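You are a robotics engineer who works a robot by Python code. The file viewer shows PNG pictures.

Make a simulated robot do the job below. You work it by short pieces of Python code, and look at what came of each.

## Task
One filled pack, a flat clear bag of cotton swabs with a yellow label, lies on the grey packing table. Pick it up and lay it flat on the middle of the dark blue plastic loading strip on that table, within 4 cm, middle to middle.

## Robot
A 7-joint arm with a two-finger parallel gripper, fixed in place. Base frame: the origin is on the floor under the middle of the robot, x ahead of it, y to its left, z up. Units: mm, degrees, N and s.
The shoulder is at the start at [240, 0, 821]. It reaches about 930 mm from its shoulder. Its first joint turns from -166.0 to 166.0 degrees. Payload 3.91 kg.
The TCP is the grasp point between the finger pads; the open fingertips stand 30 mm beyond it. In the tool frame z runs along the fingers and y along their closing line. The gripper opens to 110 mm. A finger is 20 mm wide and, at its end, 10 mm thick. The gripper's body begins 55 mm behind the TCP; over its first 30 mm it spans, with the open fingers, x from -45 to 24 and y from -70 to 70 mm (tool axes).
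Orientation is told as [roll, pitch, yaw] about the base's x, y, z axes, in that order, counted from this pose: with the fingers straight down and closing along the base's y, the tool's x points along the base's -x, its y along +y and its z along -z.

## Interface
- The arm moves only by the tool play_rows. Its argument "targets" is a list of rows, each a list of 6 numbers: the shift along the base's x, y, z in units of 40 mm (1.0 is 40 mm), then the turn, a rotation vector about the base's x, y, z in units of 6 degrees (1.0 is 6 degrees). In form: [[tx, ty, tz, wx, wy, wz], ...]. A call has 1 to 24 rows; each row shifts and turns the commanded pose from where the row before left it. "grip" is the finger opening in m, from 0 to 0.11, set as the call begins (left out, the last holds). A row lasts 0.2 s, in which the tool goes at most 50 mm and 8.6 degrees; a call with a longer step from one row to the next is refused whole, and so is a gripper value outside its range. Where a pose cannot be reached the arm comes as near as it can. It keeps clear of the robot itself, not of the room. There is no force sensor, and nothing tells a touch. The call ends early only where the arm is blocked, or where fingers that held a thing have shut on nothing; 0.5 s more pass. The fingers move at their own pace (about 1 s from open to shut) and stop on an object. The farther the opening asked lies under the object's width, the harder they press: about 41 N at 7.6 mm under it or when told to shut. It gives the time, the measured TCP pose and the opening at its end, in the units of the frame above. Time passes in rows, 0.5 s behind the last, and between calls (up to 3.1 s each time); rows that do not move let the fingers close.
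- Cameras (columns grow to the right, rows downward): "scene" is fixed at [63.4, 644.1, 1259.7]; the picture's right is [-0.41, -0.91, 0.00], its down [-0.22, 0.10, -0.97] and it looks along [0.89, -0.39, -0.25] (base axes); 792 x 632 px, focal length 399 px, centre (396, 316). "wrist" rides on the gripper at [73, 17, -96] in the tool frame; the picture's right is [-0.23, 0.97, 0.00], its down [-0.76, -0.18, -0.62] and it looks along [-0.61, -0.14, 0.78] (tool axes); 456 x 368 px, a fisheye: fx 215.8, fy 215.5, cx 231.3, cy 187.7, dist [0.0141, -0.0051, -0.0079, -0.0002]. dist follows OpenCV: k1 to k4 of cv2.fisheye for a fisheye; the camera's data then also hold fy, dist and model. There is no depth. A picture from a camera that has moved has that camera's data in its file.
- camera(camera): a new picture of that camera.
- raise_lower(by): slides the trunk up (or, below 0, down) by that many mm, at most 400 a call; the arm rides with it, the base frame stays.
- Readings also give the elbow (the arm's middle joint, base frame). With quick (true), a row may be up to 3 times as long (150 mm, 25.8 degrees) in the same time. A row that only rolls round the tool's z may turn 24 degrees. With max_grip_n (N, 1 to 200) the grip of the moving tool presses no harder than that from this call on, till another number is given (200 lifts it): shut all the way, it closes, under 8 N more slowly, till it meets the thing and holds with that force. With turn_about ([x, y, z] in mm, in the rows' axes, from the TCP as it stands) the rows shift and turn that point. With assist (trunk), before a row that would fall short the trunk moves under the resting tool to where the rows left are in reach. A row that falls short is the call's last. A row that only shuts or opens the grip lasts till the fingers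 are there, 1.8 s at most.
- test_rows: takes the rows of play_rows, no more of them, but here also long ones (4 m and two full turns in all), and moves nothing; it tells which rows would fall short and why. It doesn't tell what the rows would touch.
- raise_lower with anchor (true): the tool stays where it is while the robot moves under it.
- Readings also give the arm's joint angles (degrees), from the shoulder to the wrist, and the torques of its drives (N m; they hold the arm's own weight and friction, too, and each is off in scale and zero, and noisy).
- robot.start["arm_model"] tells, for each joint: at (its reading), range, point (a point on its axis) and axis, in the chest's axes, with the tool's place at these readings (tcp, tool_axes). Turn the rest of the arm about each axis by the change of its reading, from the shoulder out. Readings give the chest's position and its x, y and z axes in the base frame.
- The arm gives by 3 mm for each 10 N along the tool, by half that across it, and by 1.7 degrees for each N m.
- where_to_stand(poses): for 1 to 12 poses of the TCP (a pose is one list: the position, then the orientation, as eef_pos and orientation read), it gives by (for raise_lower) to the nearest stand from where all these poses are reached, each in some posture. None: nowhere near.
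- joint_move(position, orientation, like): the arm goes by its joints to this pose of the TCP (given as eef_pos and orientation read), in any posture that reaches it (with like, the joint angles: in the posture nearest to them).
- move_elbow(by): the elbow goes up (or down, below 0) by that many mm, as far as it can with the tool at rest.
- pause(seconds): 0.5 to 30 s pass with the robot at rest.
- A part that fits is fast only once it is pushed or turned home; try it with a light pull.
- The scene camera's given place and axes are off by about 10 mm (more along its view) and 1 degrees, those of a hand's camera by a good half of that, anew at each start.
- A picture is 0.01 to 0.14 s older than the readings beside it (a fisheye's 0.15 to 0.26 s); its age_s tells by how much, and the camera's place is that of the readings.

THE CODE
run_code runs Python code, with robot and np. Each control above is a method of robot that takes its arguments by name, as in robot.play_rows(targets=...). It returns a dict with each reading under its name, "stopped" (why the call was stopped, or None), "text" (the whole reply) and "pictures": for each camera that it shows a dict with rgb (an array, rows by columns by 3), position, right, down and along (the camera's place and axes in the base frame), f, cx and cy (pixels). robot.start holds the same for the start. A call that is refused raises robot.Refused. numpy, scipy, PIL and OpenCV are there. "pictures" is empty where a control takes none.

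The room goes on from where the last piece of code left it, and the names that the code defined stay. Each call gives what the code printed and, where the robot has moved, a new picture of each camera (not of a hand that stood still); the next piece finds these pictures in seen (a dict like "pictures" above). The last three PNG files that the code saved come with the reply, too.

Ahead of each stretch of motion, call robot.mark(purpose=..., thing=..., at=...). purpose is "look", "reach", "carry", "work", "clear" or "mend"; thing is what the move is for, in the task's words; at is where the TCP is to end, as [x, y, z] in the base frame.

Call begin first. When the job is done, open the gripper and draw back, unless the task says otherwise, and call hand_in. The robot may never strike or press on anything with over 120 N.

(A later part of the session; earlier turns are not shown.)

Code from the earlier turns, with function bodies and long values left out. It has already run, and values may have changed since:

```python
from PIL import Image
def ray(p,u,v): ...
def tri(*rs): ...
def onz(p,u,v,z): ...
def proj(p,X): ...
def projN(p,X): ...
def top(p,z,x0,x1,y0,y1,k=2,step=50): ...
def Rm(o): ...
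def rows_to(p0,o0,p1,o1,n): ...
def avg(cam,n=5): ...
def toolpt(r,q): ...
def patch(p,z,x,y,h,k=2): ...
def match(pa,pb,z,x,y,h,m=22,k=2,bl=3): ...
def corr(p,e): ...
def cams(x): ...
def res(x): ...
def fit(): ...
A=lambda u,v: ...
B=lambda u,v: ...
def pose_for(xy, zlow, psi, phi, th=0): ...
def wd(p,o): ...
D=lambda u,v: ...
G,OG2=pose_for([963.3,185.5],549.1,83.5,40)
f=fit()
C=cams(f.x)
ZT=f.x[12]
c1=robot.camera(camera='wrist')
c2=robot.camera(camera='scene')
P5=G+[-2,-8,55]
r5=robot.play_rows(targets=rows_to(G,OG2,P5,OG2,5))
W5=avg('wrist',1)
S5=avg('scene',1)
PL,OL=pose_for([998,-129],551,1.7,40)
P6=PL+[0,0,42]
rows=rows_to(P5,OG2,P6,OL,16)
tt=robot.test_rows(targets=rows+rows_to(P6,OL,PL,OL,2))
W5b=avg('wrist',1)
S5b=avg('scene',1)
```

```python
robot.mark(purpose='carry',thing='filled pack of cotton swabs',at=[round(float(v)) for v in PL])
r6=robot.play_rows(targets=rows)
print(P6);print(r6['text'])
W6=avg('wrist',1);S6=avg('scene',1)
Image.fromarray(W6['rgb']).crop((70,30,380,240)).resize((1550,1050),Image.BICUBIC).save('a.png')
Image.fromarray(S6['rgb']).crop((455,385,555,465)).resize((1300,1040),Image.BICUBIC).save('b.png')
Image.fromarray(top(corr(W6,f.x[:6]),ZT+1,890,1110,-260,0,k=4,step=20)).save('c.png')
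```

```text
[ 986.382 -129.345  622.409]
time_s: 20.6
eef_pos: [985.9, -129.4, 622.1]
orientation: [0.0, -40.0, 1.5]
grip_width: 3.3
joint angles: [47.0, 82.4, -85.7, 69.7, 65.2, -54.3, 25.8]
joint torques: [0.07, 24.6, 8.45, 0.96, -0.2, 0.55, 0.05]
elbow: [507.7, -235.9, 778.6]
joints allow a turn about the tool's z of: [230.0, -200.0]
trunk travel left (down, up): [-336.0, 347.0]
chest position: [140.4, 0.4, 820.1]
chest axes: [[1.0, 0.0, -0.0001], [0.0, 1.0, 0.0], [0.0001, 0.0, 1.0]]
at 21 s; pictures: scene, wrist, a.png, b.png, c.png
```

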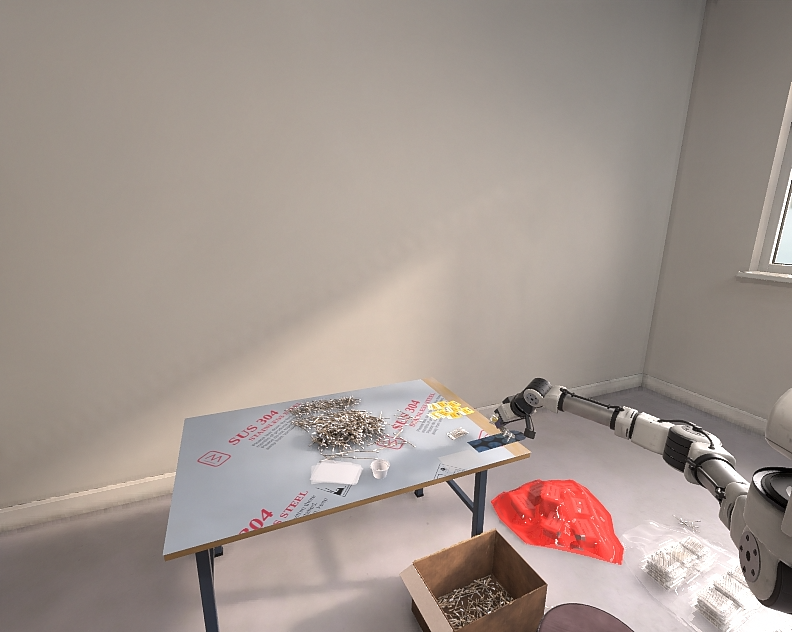

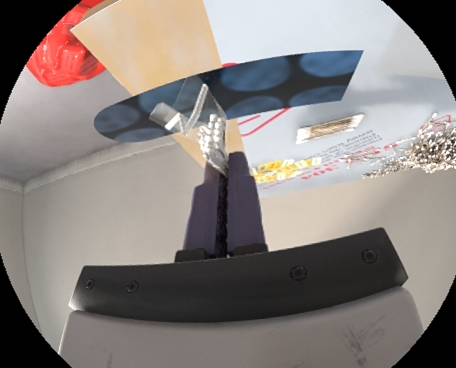

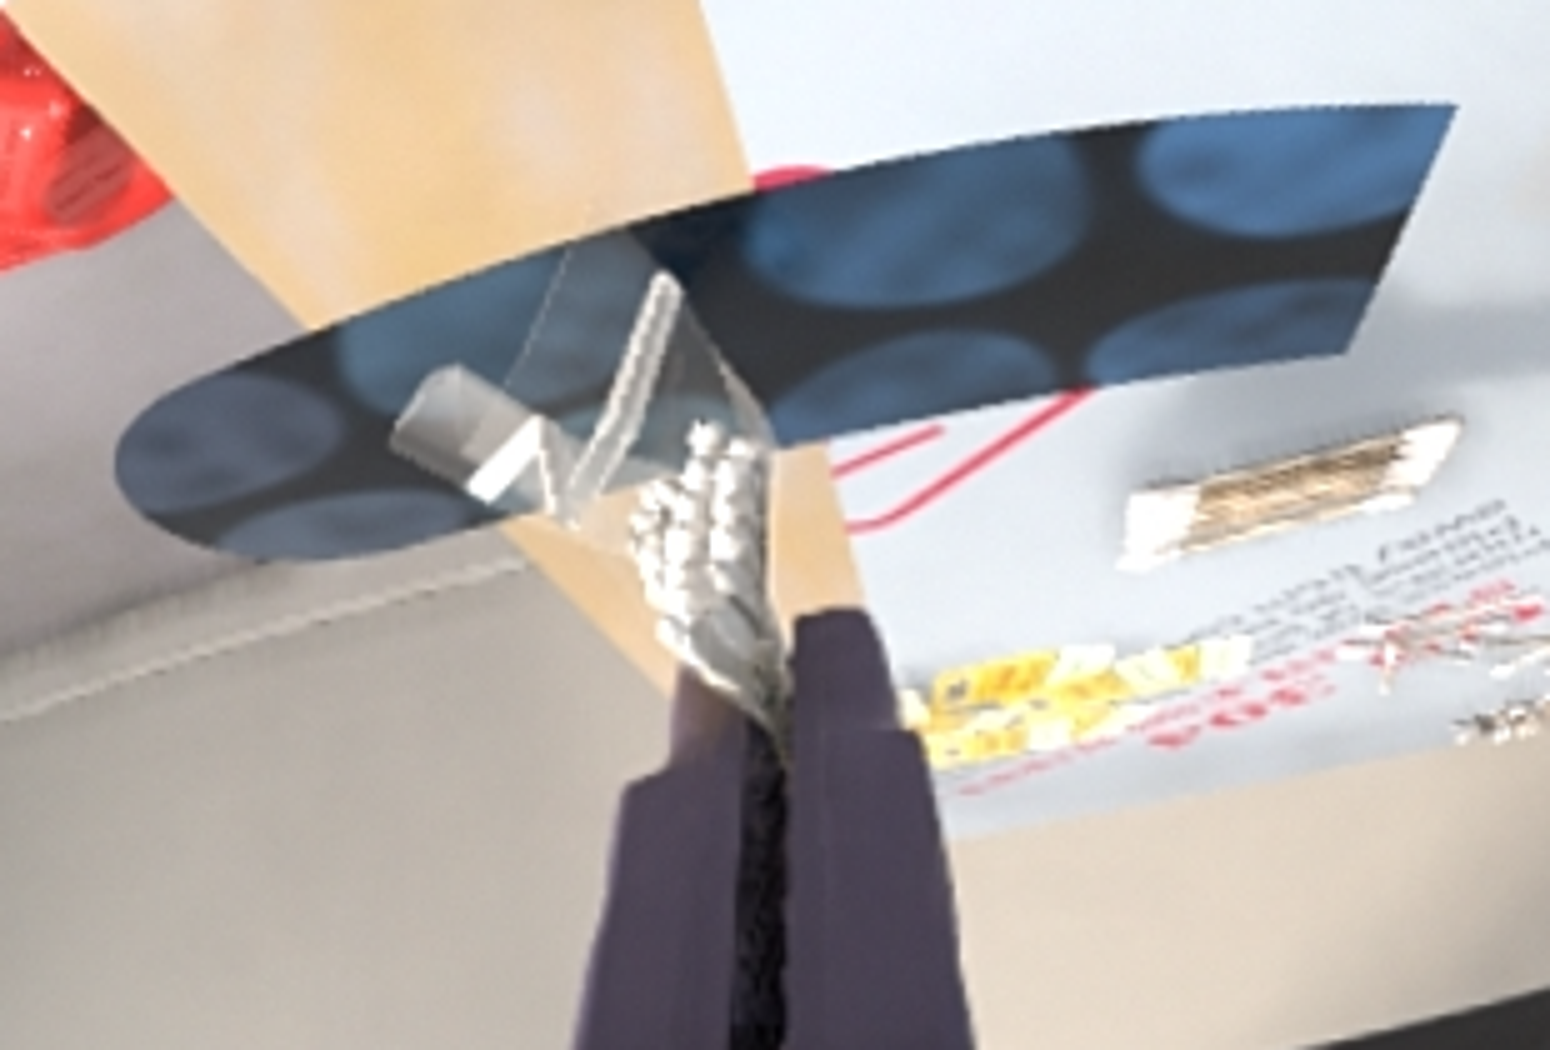

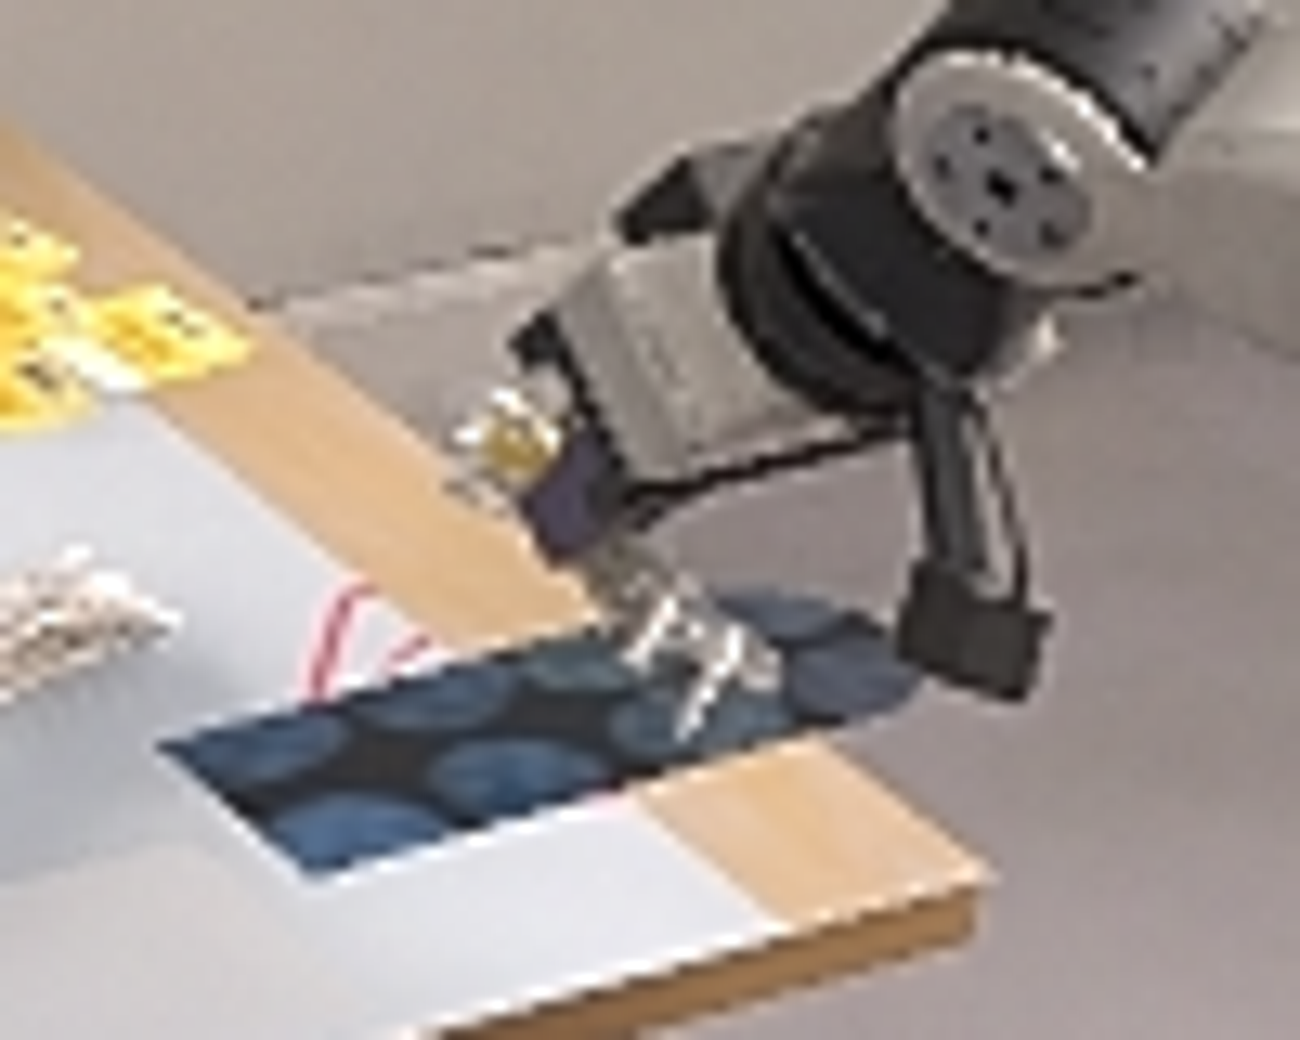

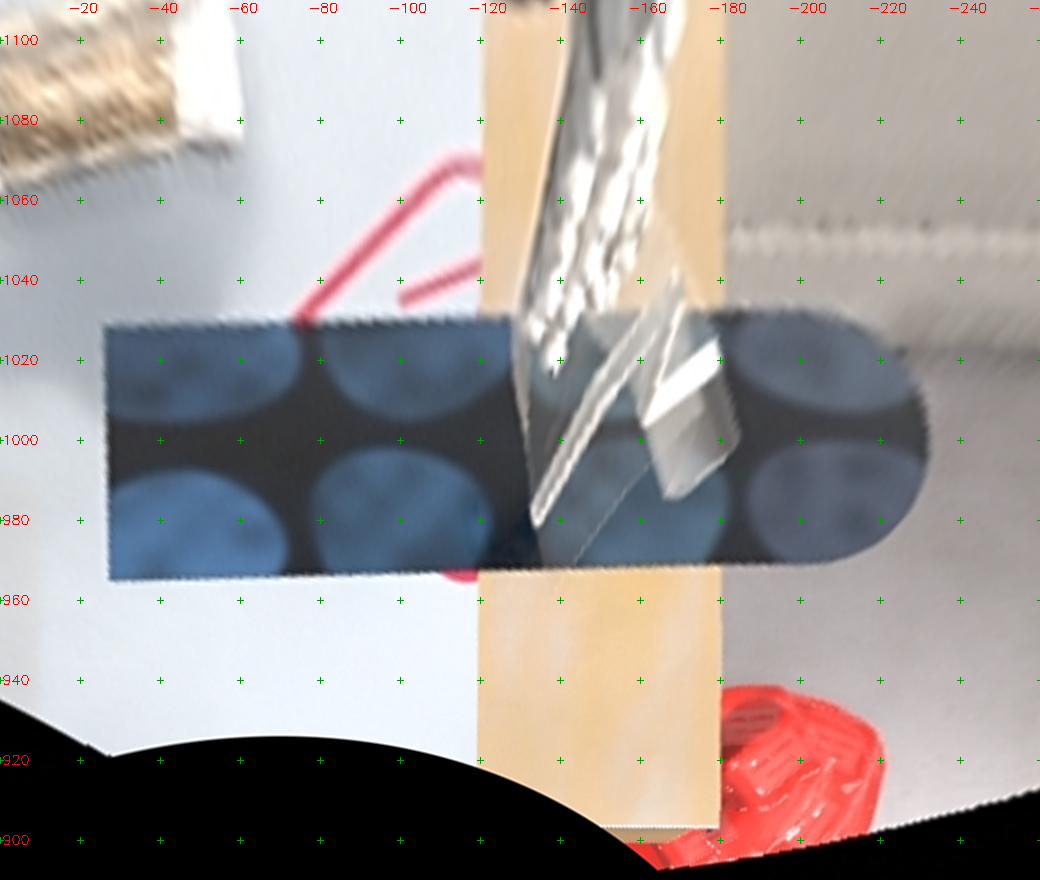

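```python
W6c=corr(W6,f.x[:6]);Sc=C['S']
E=lambda u,v:(70+u/5-.5,30+v/5-.5); F=lambda u,v:(455+u/13,385+v/13); H=lambda u,v:(375+u/14,415+v/14)
def xfer(r_from,r_to,od):
    R=(Rm(r_to['orientation'])*Rm(r_from['orientation']).inv()).as_matrix()
    return np.array(r_to['eef_pos'])+R@(od[0]-np.array(r_from['eef_pos'])),R@od[1]
tip=toolpt(r6,(10,0,30));print('tip',tip)
X,e=tri(ray(W6c,*E(667,272)),ray(Sc,*F(683,738)),xfer(r5,r6,ray(Sc,*H(833,585))));print('seal low',X-tip,e)
X,e=tri(ray(W6c,*E(565,525)),xfer(r5,r6,ray(Sc,*H(828,462))));print('seal ridge',X-tip,e)
X,e=tri(ray(W6c,*E(478,495)),xfer(r5,r6,ray(Sc,*H(820,440))));print('seal other end',X-tip,e)
X,e=tri(ray(W6c,*E(720,430)),xfer(r5,r6,ray(Sc,*H(762,568))));print('swab low',X-tip,e)
for n,uv in [('far low',(485,572)),('far clear',(445,605)),('far top',(400,475)),('ridge',(590,425))]:
    o,d=xfer(r5,r6,ray(Sc,*H(*uv)))
    print(n,[ (o+d*(tip[1]+dy-o[1])/d[1]-tip).round(0) for dy in(-10,0,10)])
S6=avg('scene',6)
Image.fromarray(S6['rgb']).crop((480,405,530,450)).resize((1100,990),Image.BICUBIC).save('b.png')
```

```text
tip [ 997.519 -129.096  592.691]
seal low [-43.884   1.115 -23.063] [0.8, 1.4, 0.7]
seal ridge [-45.263 -10.103   2.077] [2.5, 2.5]
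seal other end [-47.553 -18.526  -0.351] [0.6, 0.6]
swab low [-27.31    1.634 -13.916] [1.2, 1.2]
far low [array([ 28., -10., -15.]), array([31., -0., -8.]), array([35., 10., -1.])]
far clear [array([ 37., -10., -21.]), array([ 40.,  -0., -14.]), array([43., 10., -7.])]
far top [array([ 47., -10.,  11.]), array([50., -0., 18.]), array([53., 10., 24.])]
ridge [array([  6., -10.,  16.]), array([10., -0., 23.]), array([13., 10., 29.])]
at 23 s; pictures: b.png
```

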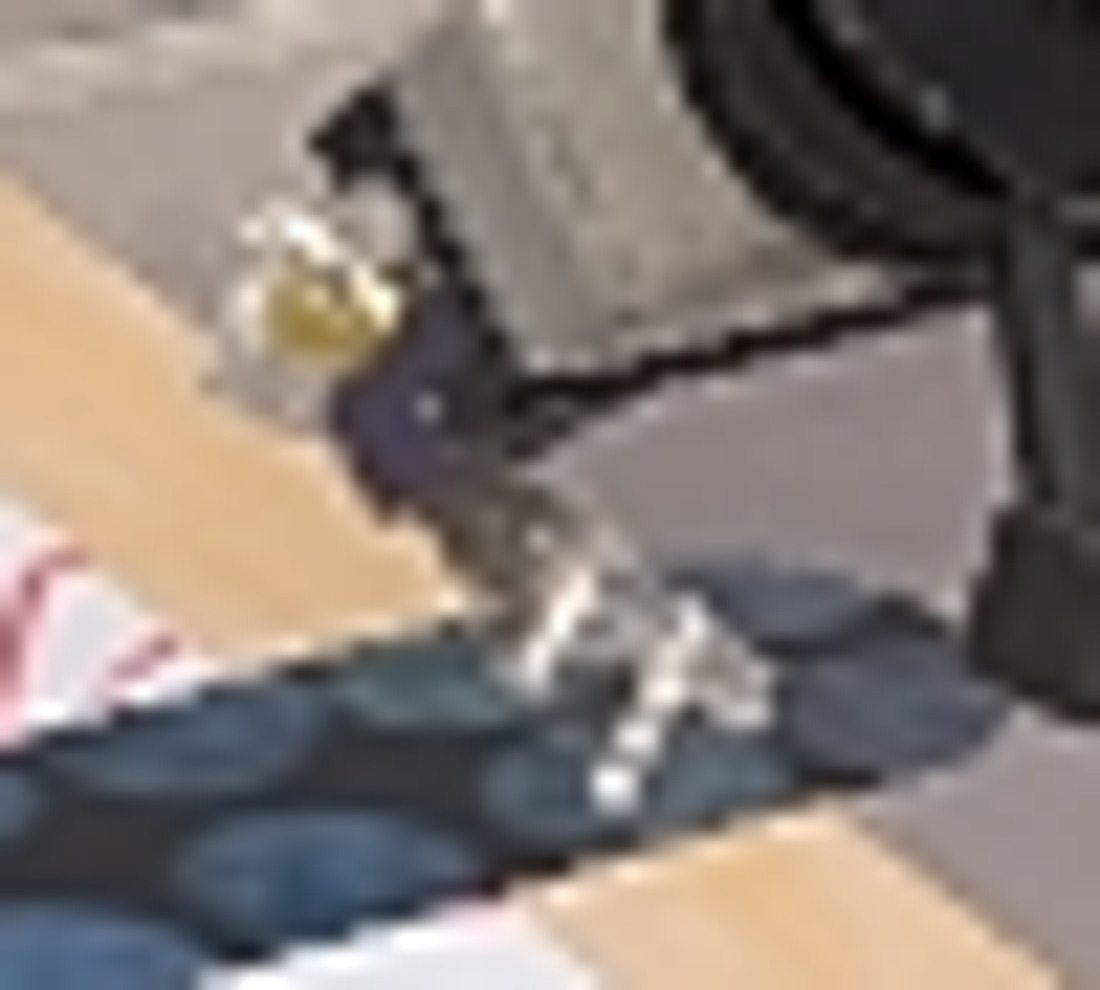

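```python
P7,O7=pose_for([1000,-119],563,1.7,31)
robot.mark(purpose='carry',thing='filled pack of cotton swabs',at=[round(float(v)) for v in P7])
r7=robot.play_rows(targets=rows_to(P6,OL,P7,O7,6))
print(P7);print(r7['text']);print(toolpt(r7,(10,0,30)))
def show():
    w=avg('wrist',1);sc=avg('scene',1)
    Image.fromarray(w['rgb']).crop((70,30,380,240)).resize((1550,1050),Image.BICUBIC).save('a.png')
    Image.fromarray(sc['rgb']).crop((455,385,555,465)).resize((1300,1040),Image.BICUBIC).save('b.png')
    return w,sc
W7,S7=show()
```

```text
[ 993.124 -119.204  593.865]
time_s: 24.3
eef_pos: [995.3, -118.4, 593.7]
orientation: [0.1, -30.9, 1.9]
grip_width: 3.3
joint angles: [40.1, 82.2, -85.1, 58.8, 71.2, -60.6, 19.1]
joint torques: [1.04, 26.25, 7.76, 1.09, -0.13, 0.35, 0.02]
elbow: [533.8, -203.3, 775.8]
joints allow a turn about the tool's z of: [160.0, -190.0]
trunk travel left (down, up): [-336.0, 347.0]
chest position: [140.4, 0.4, 820.1]
chest axes: [[1.0, 0.0, 0.0], [0.0, 1.0, 0.0], [0.0, 0.0, 1.0]]
[1002.12  -118.121  562.823]
at 25 s; pictures: scene, wrist, a.png, b.png
```

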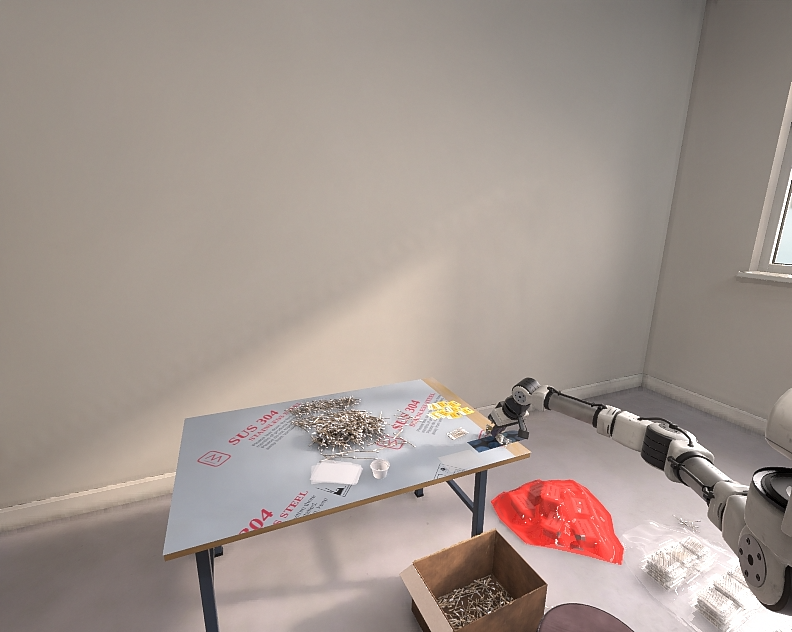

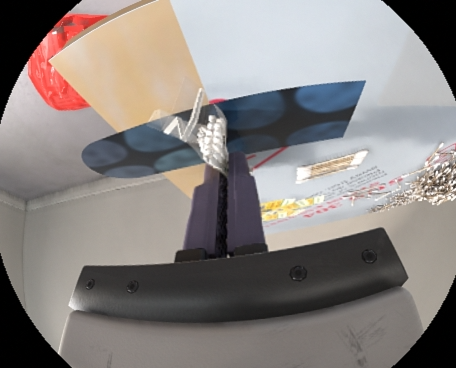

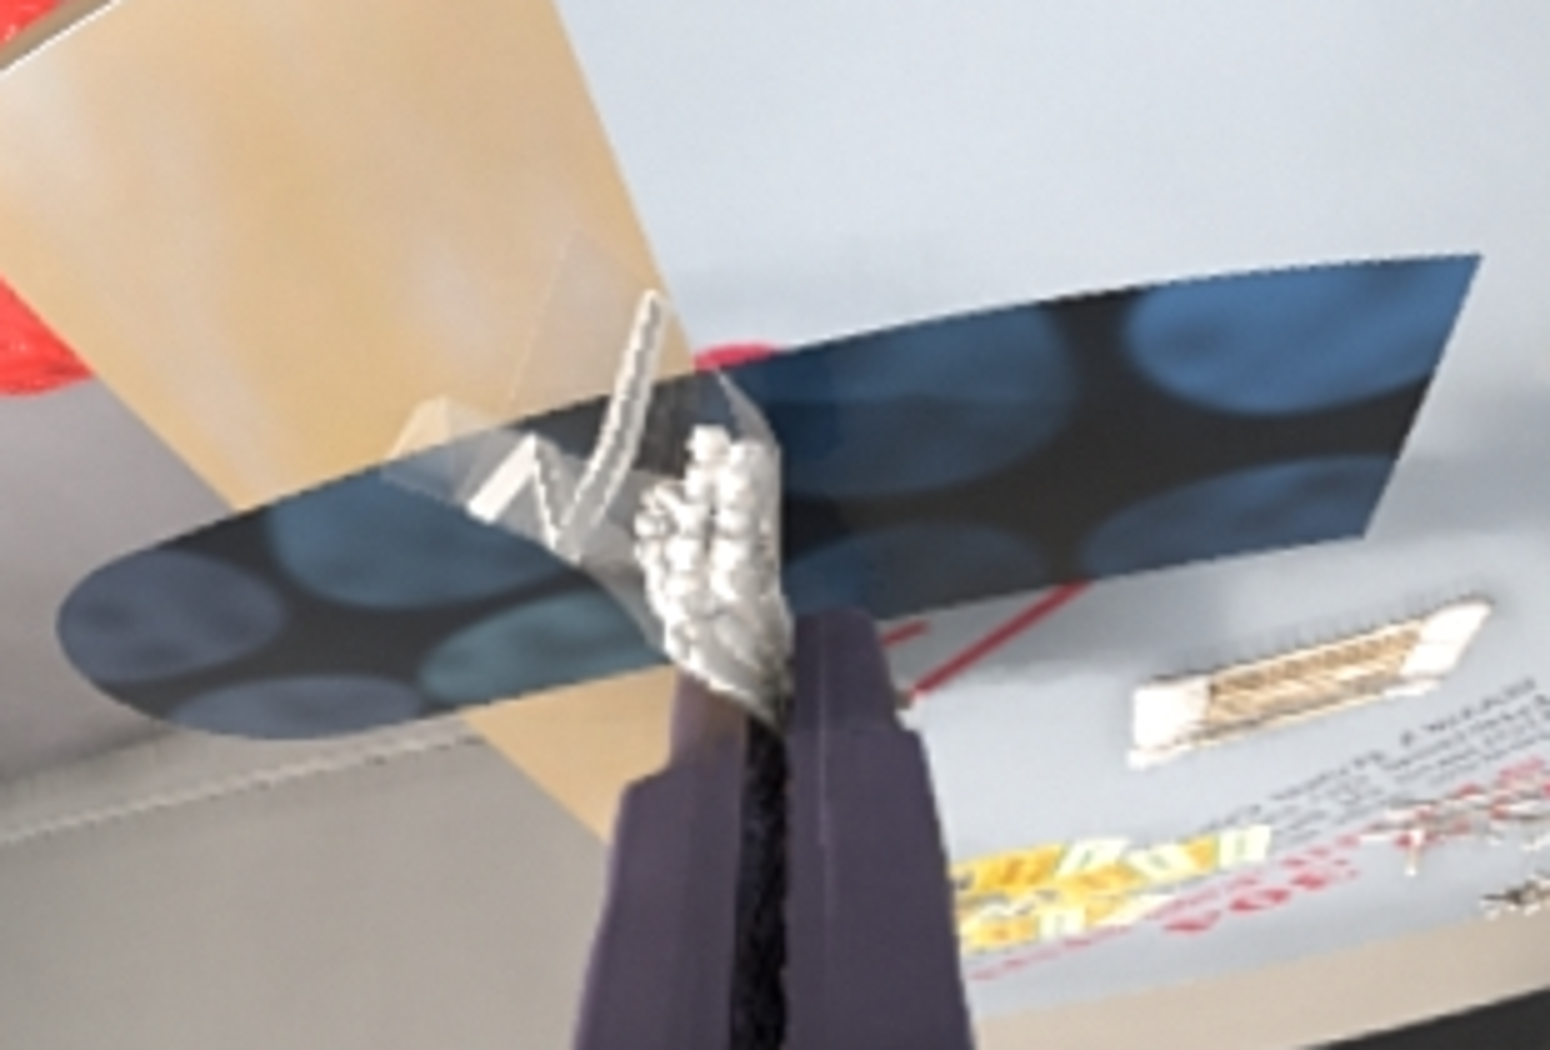

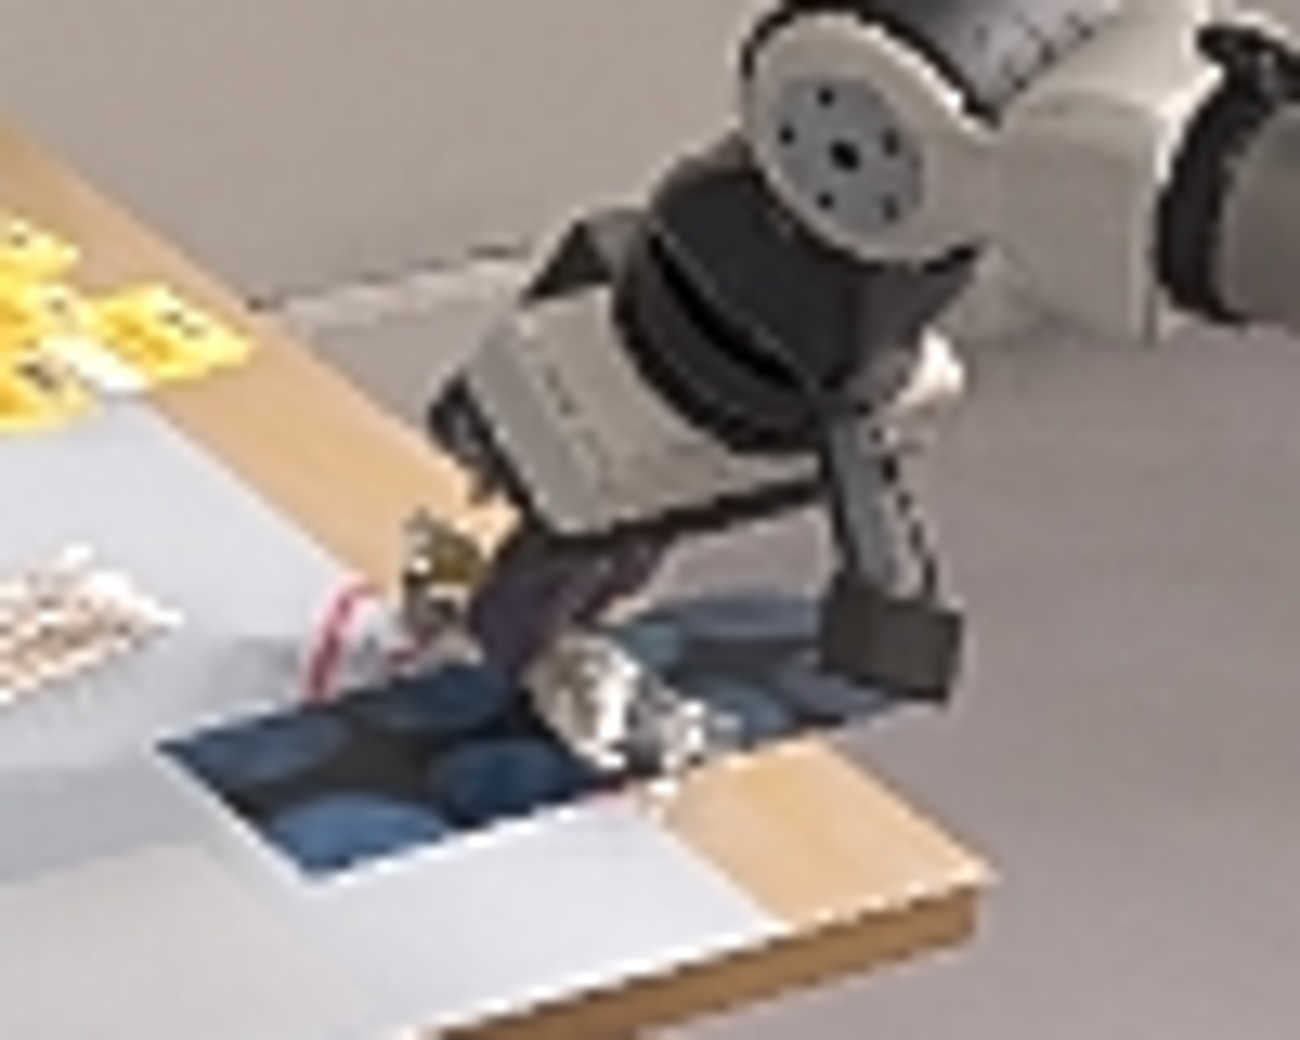

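```python
P8=P7+[0,-2,-9.5]
robot.mark(purpose='carry',thing='filled pack of cotton swabs',at=[round(float(v)) for v in P8])
r8=robot.play_rows(targets=rows_to(P7,O7,P8,O7,4),grip=0.036)
print(r8['text']);print(toolpt(r8,(10,0,30)))
W8,S8=show()
```

```text
time_s: 25.8
eef_pos: [992.7, -120.6, 584.3]
orientation: [0.1, -30.9, 1.9]
grip_width: 36.4
joint angles: [40.0, 81.3, -85.3, 58.3, 70.6, -59.8, 18.8]
joint torques: [0.47, 26.02, 7.28, 0.81, -0.19, 0.47, -0.02]
elbow: [535.5, -200.9, 769.8]
joints allow a turn about the tool's z of: [160.0, -190.0]
trunk travel left (down, up): [-336.0, 347.0]
chest position: [140.4, 0.4, 820.1]
chest axes: [[1.0, 0.0, 0.0], [0.0, 1.0, 0.0], [0.0, 0.0, 1.0]]
[ 999.52  -120.321  553.423]
at 26 s; pictures: scene, wrist, a.png, b.png
```

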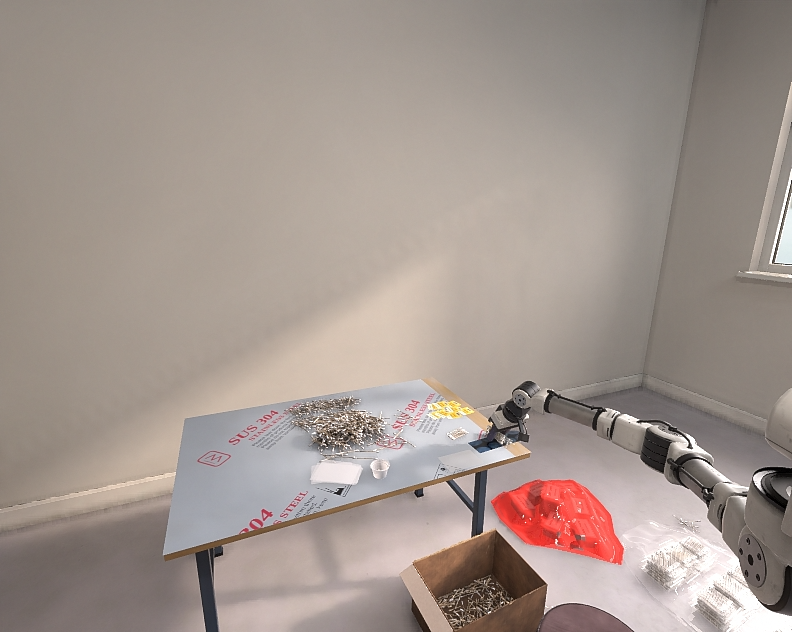

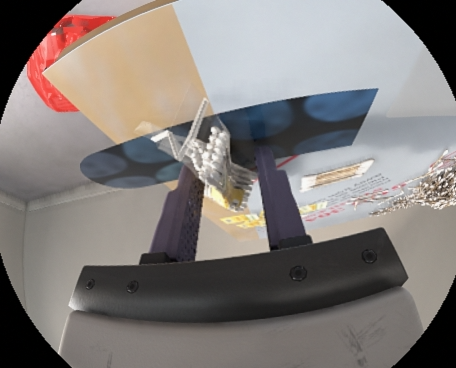

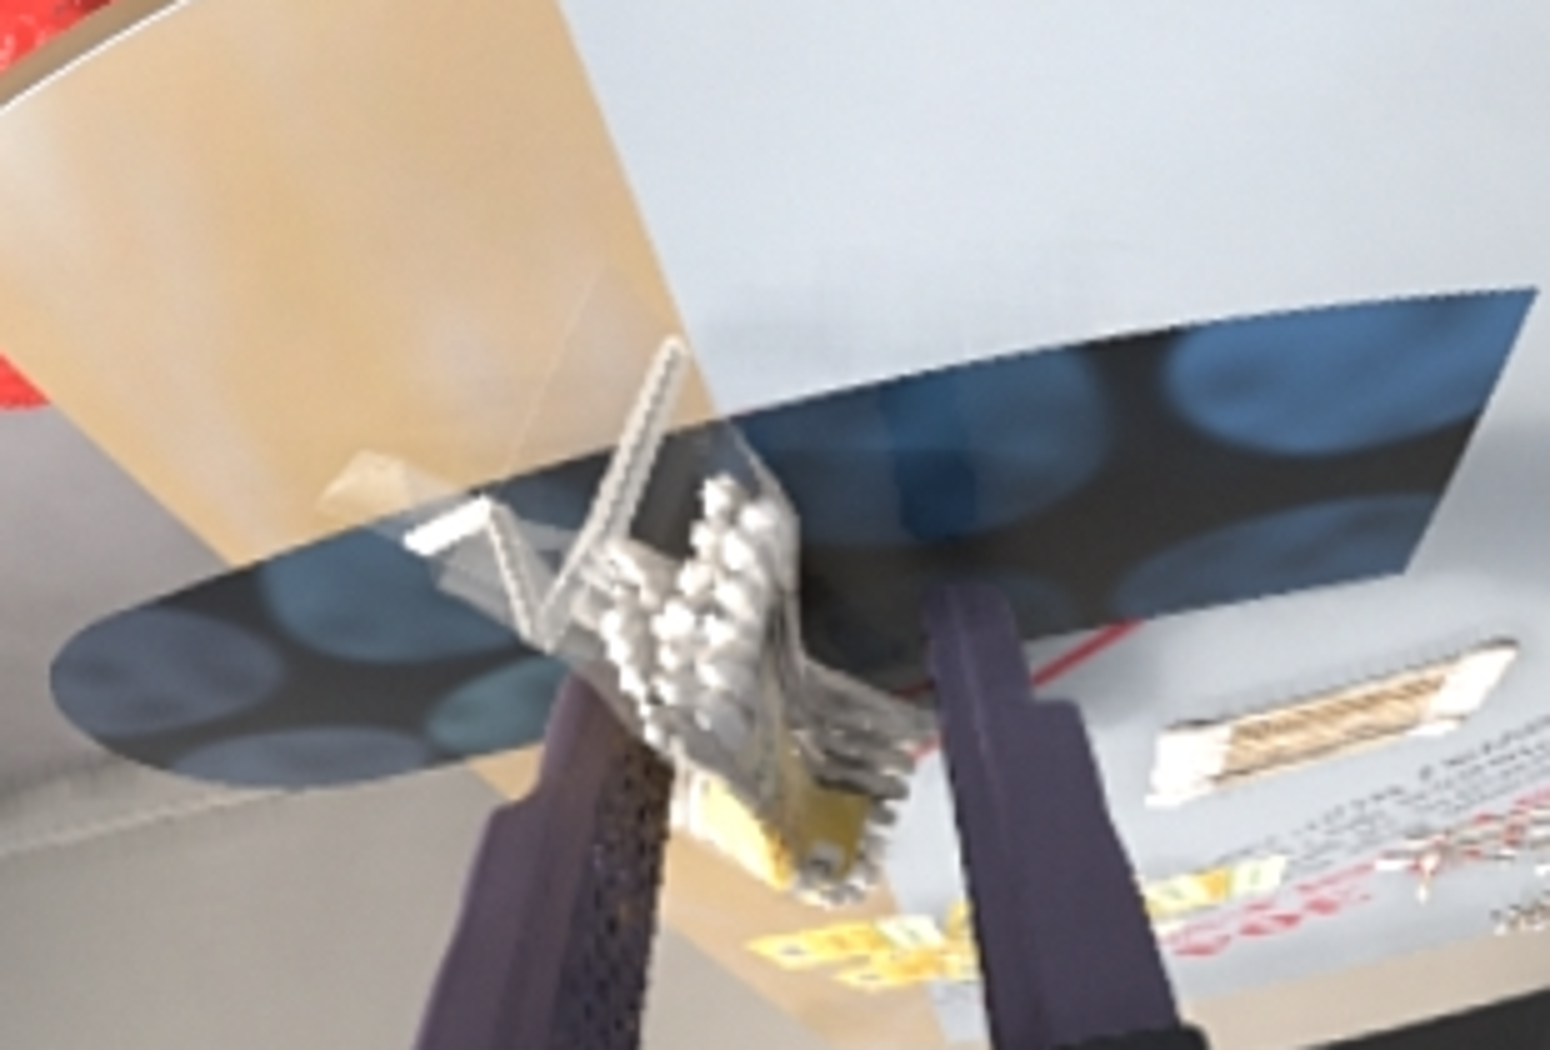

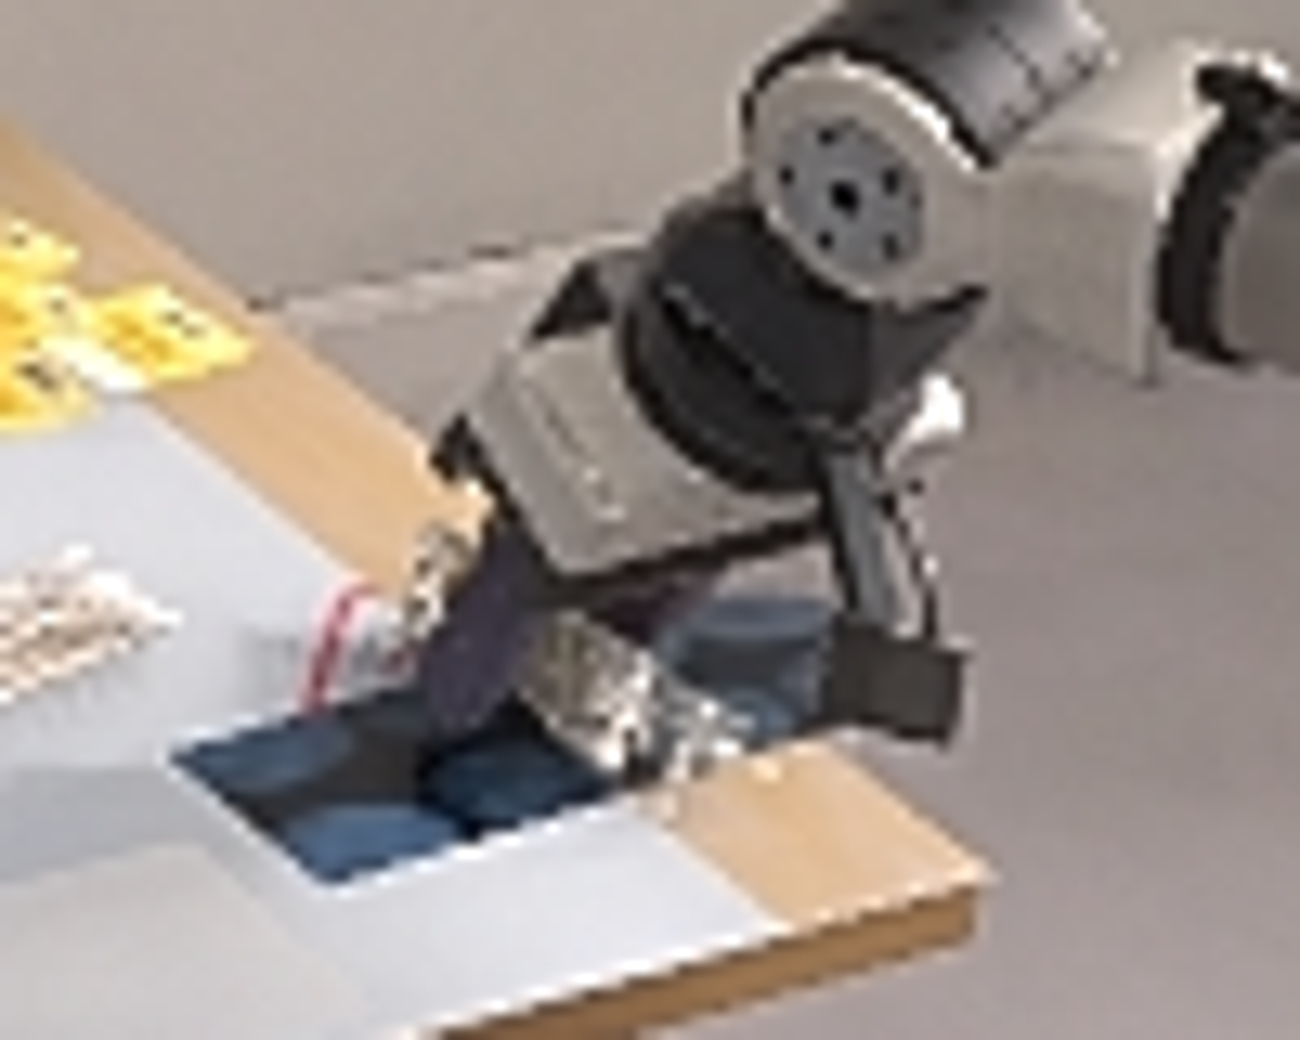

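```python
W8,S8=show()
Image.fromarray(top(corr(W8,f.x[:6]),ZT+1,890,1110,-260,0,k=4,step=20)).save('c.png')
```

```text
at 29 s; pictures: a.png, b.png, c.png
```

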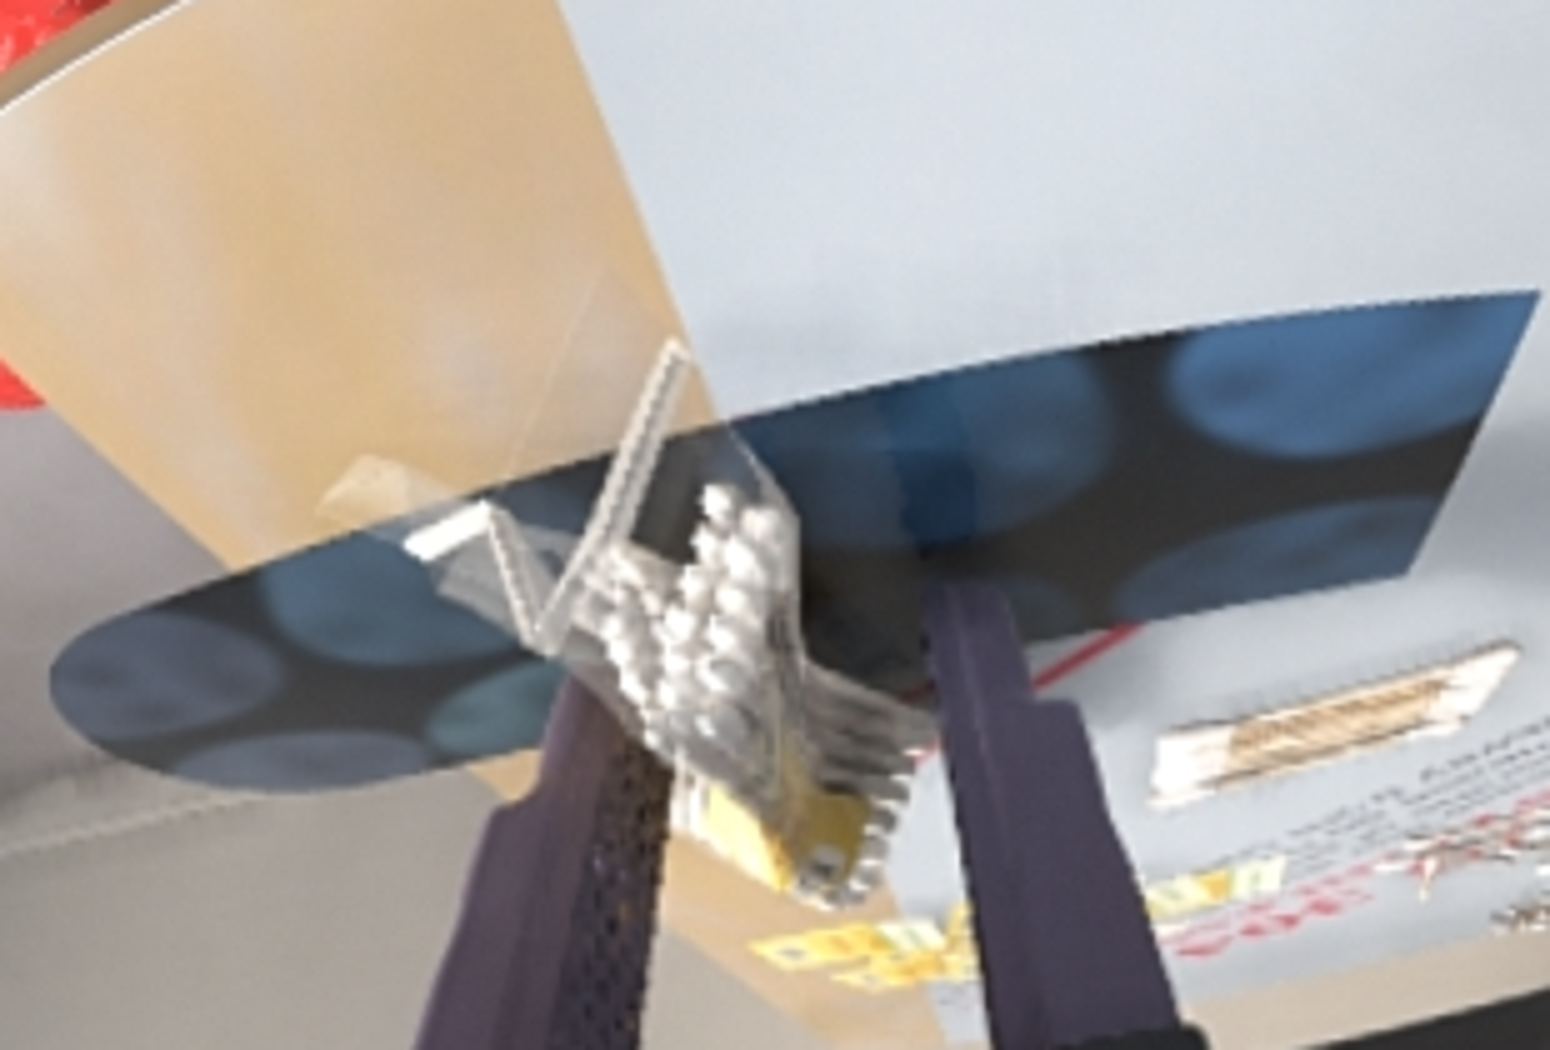

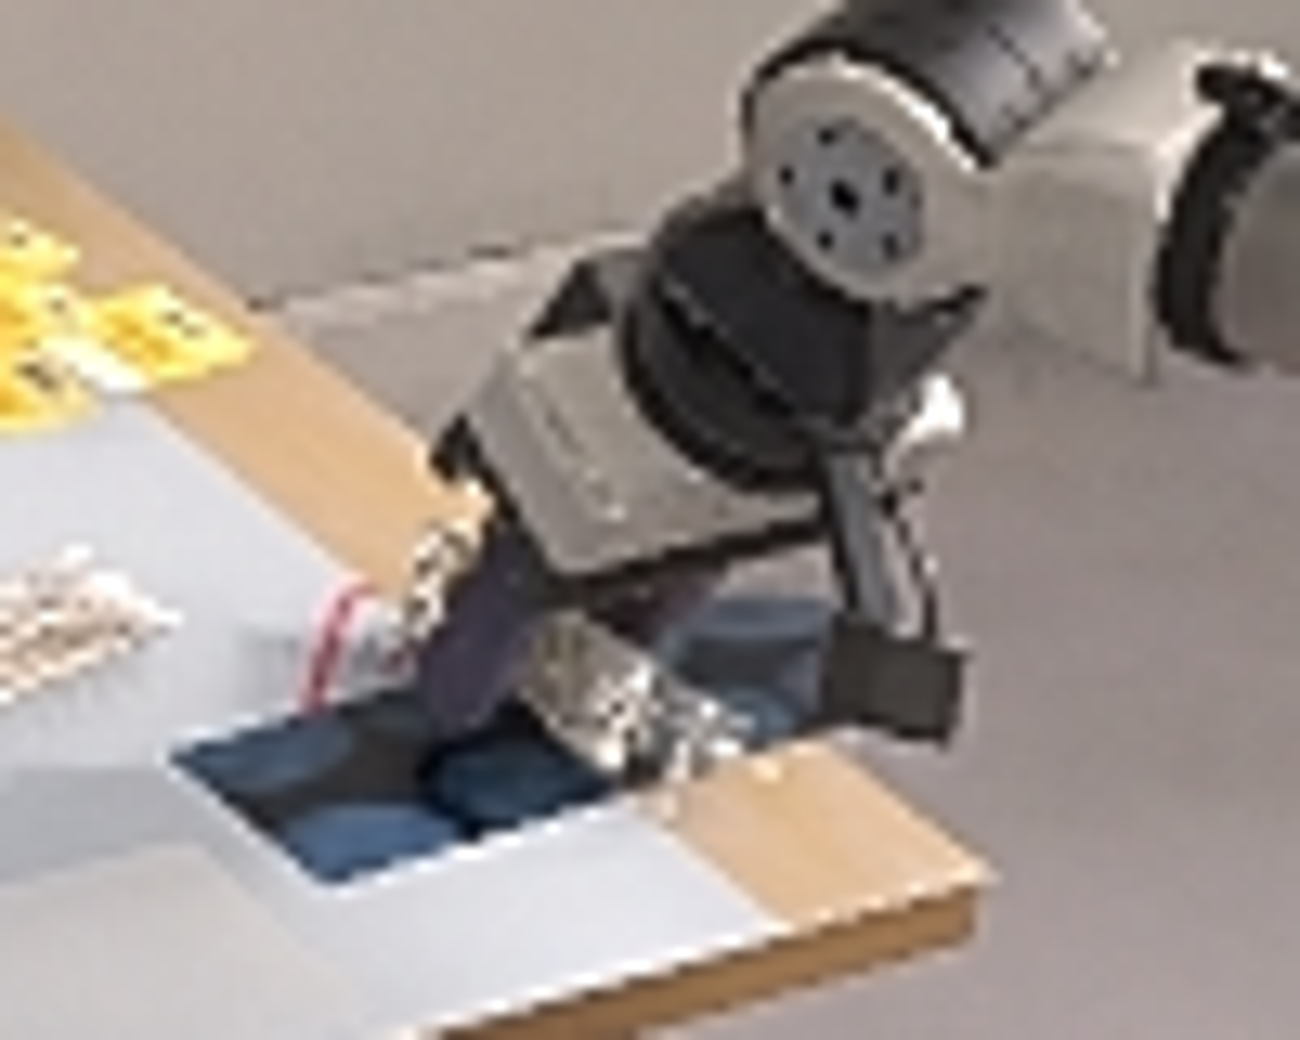

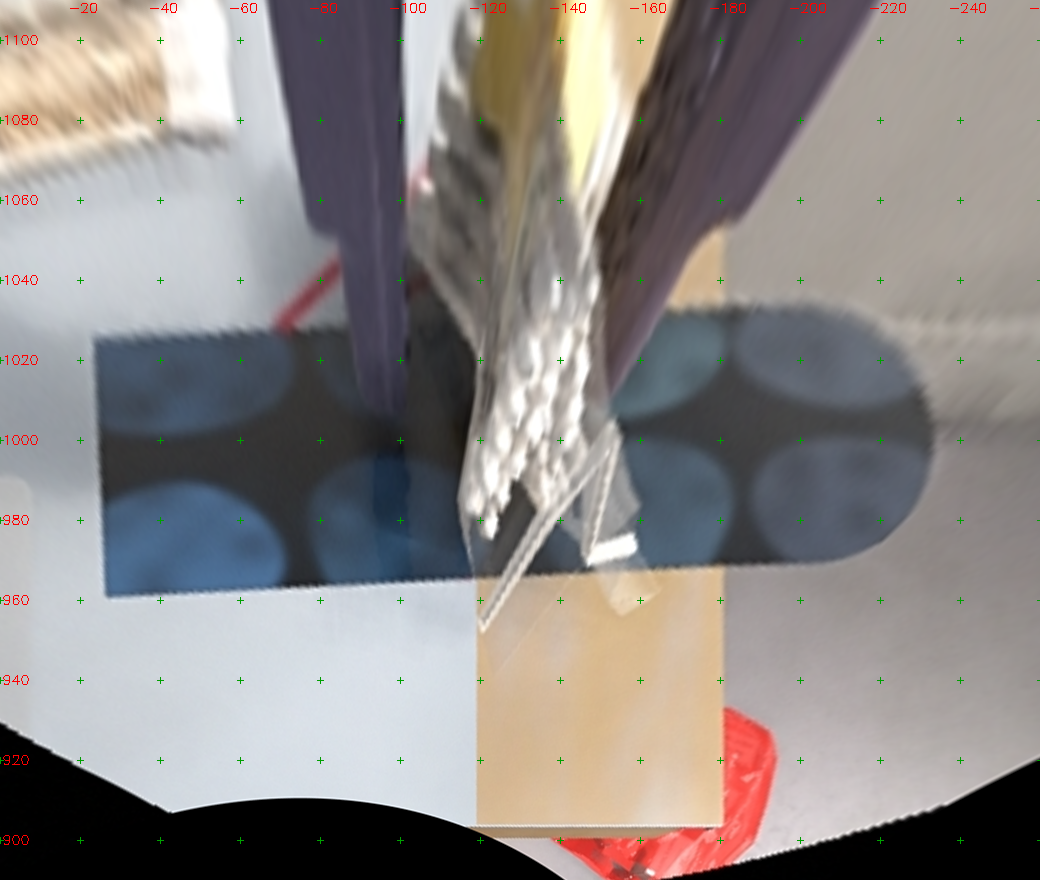

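```python
robot.mark(purpose='clear',thing='filled pack of cotton swabs',at=[round(float(v)) for v in P8])
r9=robot.play_rows(targets=[[0,0,0,0,0,0]],grip=0.072)
print(r9['text']);print(toolpt(r9,(10,0,30)))
W9,S9=show()
Image.fromarray(top(corr(W9,f.x[:6]),ZT+2.5,890,1110,-260,0,k=4,step=20)).save('c.png')
```

```text
time_s: 30.4
eef_pos: [992.7, -120.4, 584.3]
orientation: [0.1, -30.9, 1.9]
grip_width: 72.5
joint angles: [40.0, 81.3, -85.2, 58.4, 70.6, -59.8, 18.8]
joint torques: [0.71, 26.33, 7.39, 0.95, -0.22, 0.38, 0.04]
elbow: [535.5, -200.9, 769.8]
joints allow a turn about the tool's z of: [160.0, -190.0]
trunk travel left (down, up): [-336.0, 347.0]
chest position: [140.4, 0.4, 820.1]
chest axes: [[1.0, 0.0, 0.0], [0.0, 1.0, 0.0], [0.0, 0.0, 1.0]]
[ 999.52  -120.121  553.423]
at 31 s; pictures: scene, wrist, a.png, b.png, c.png
```

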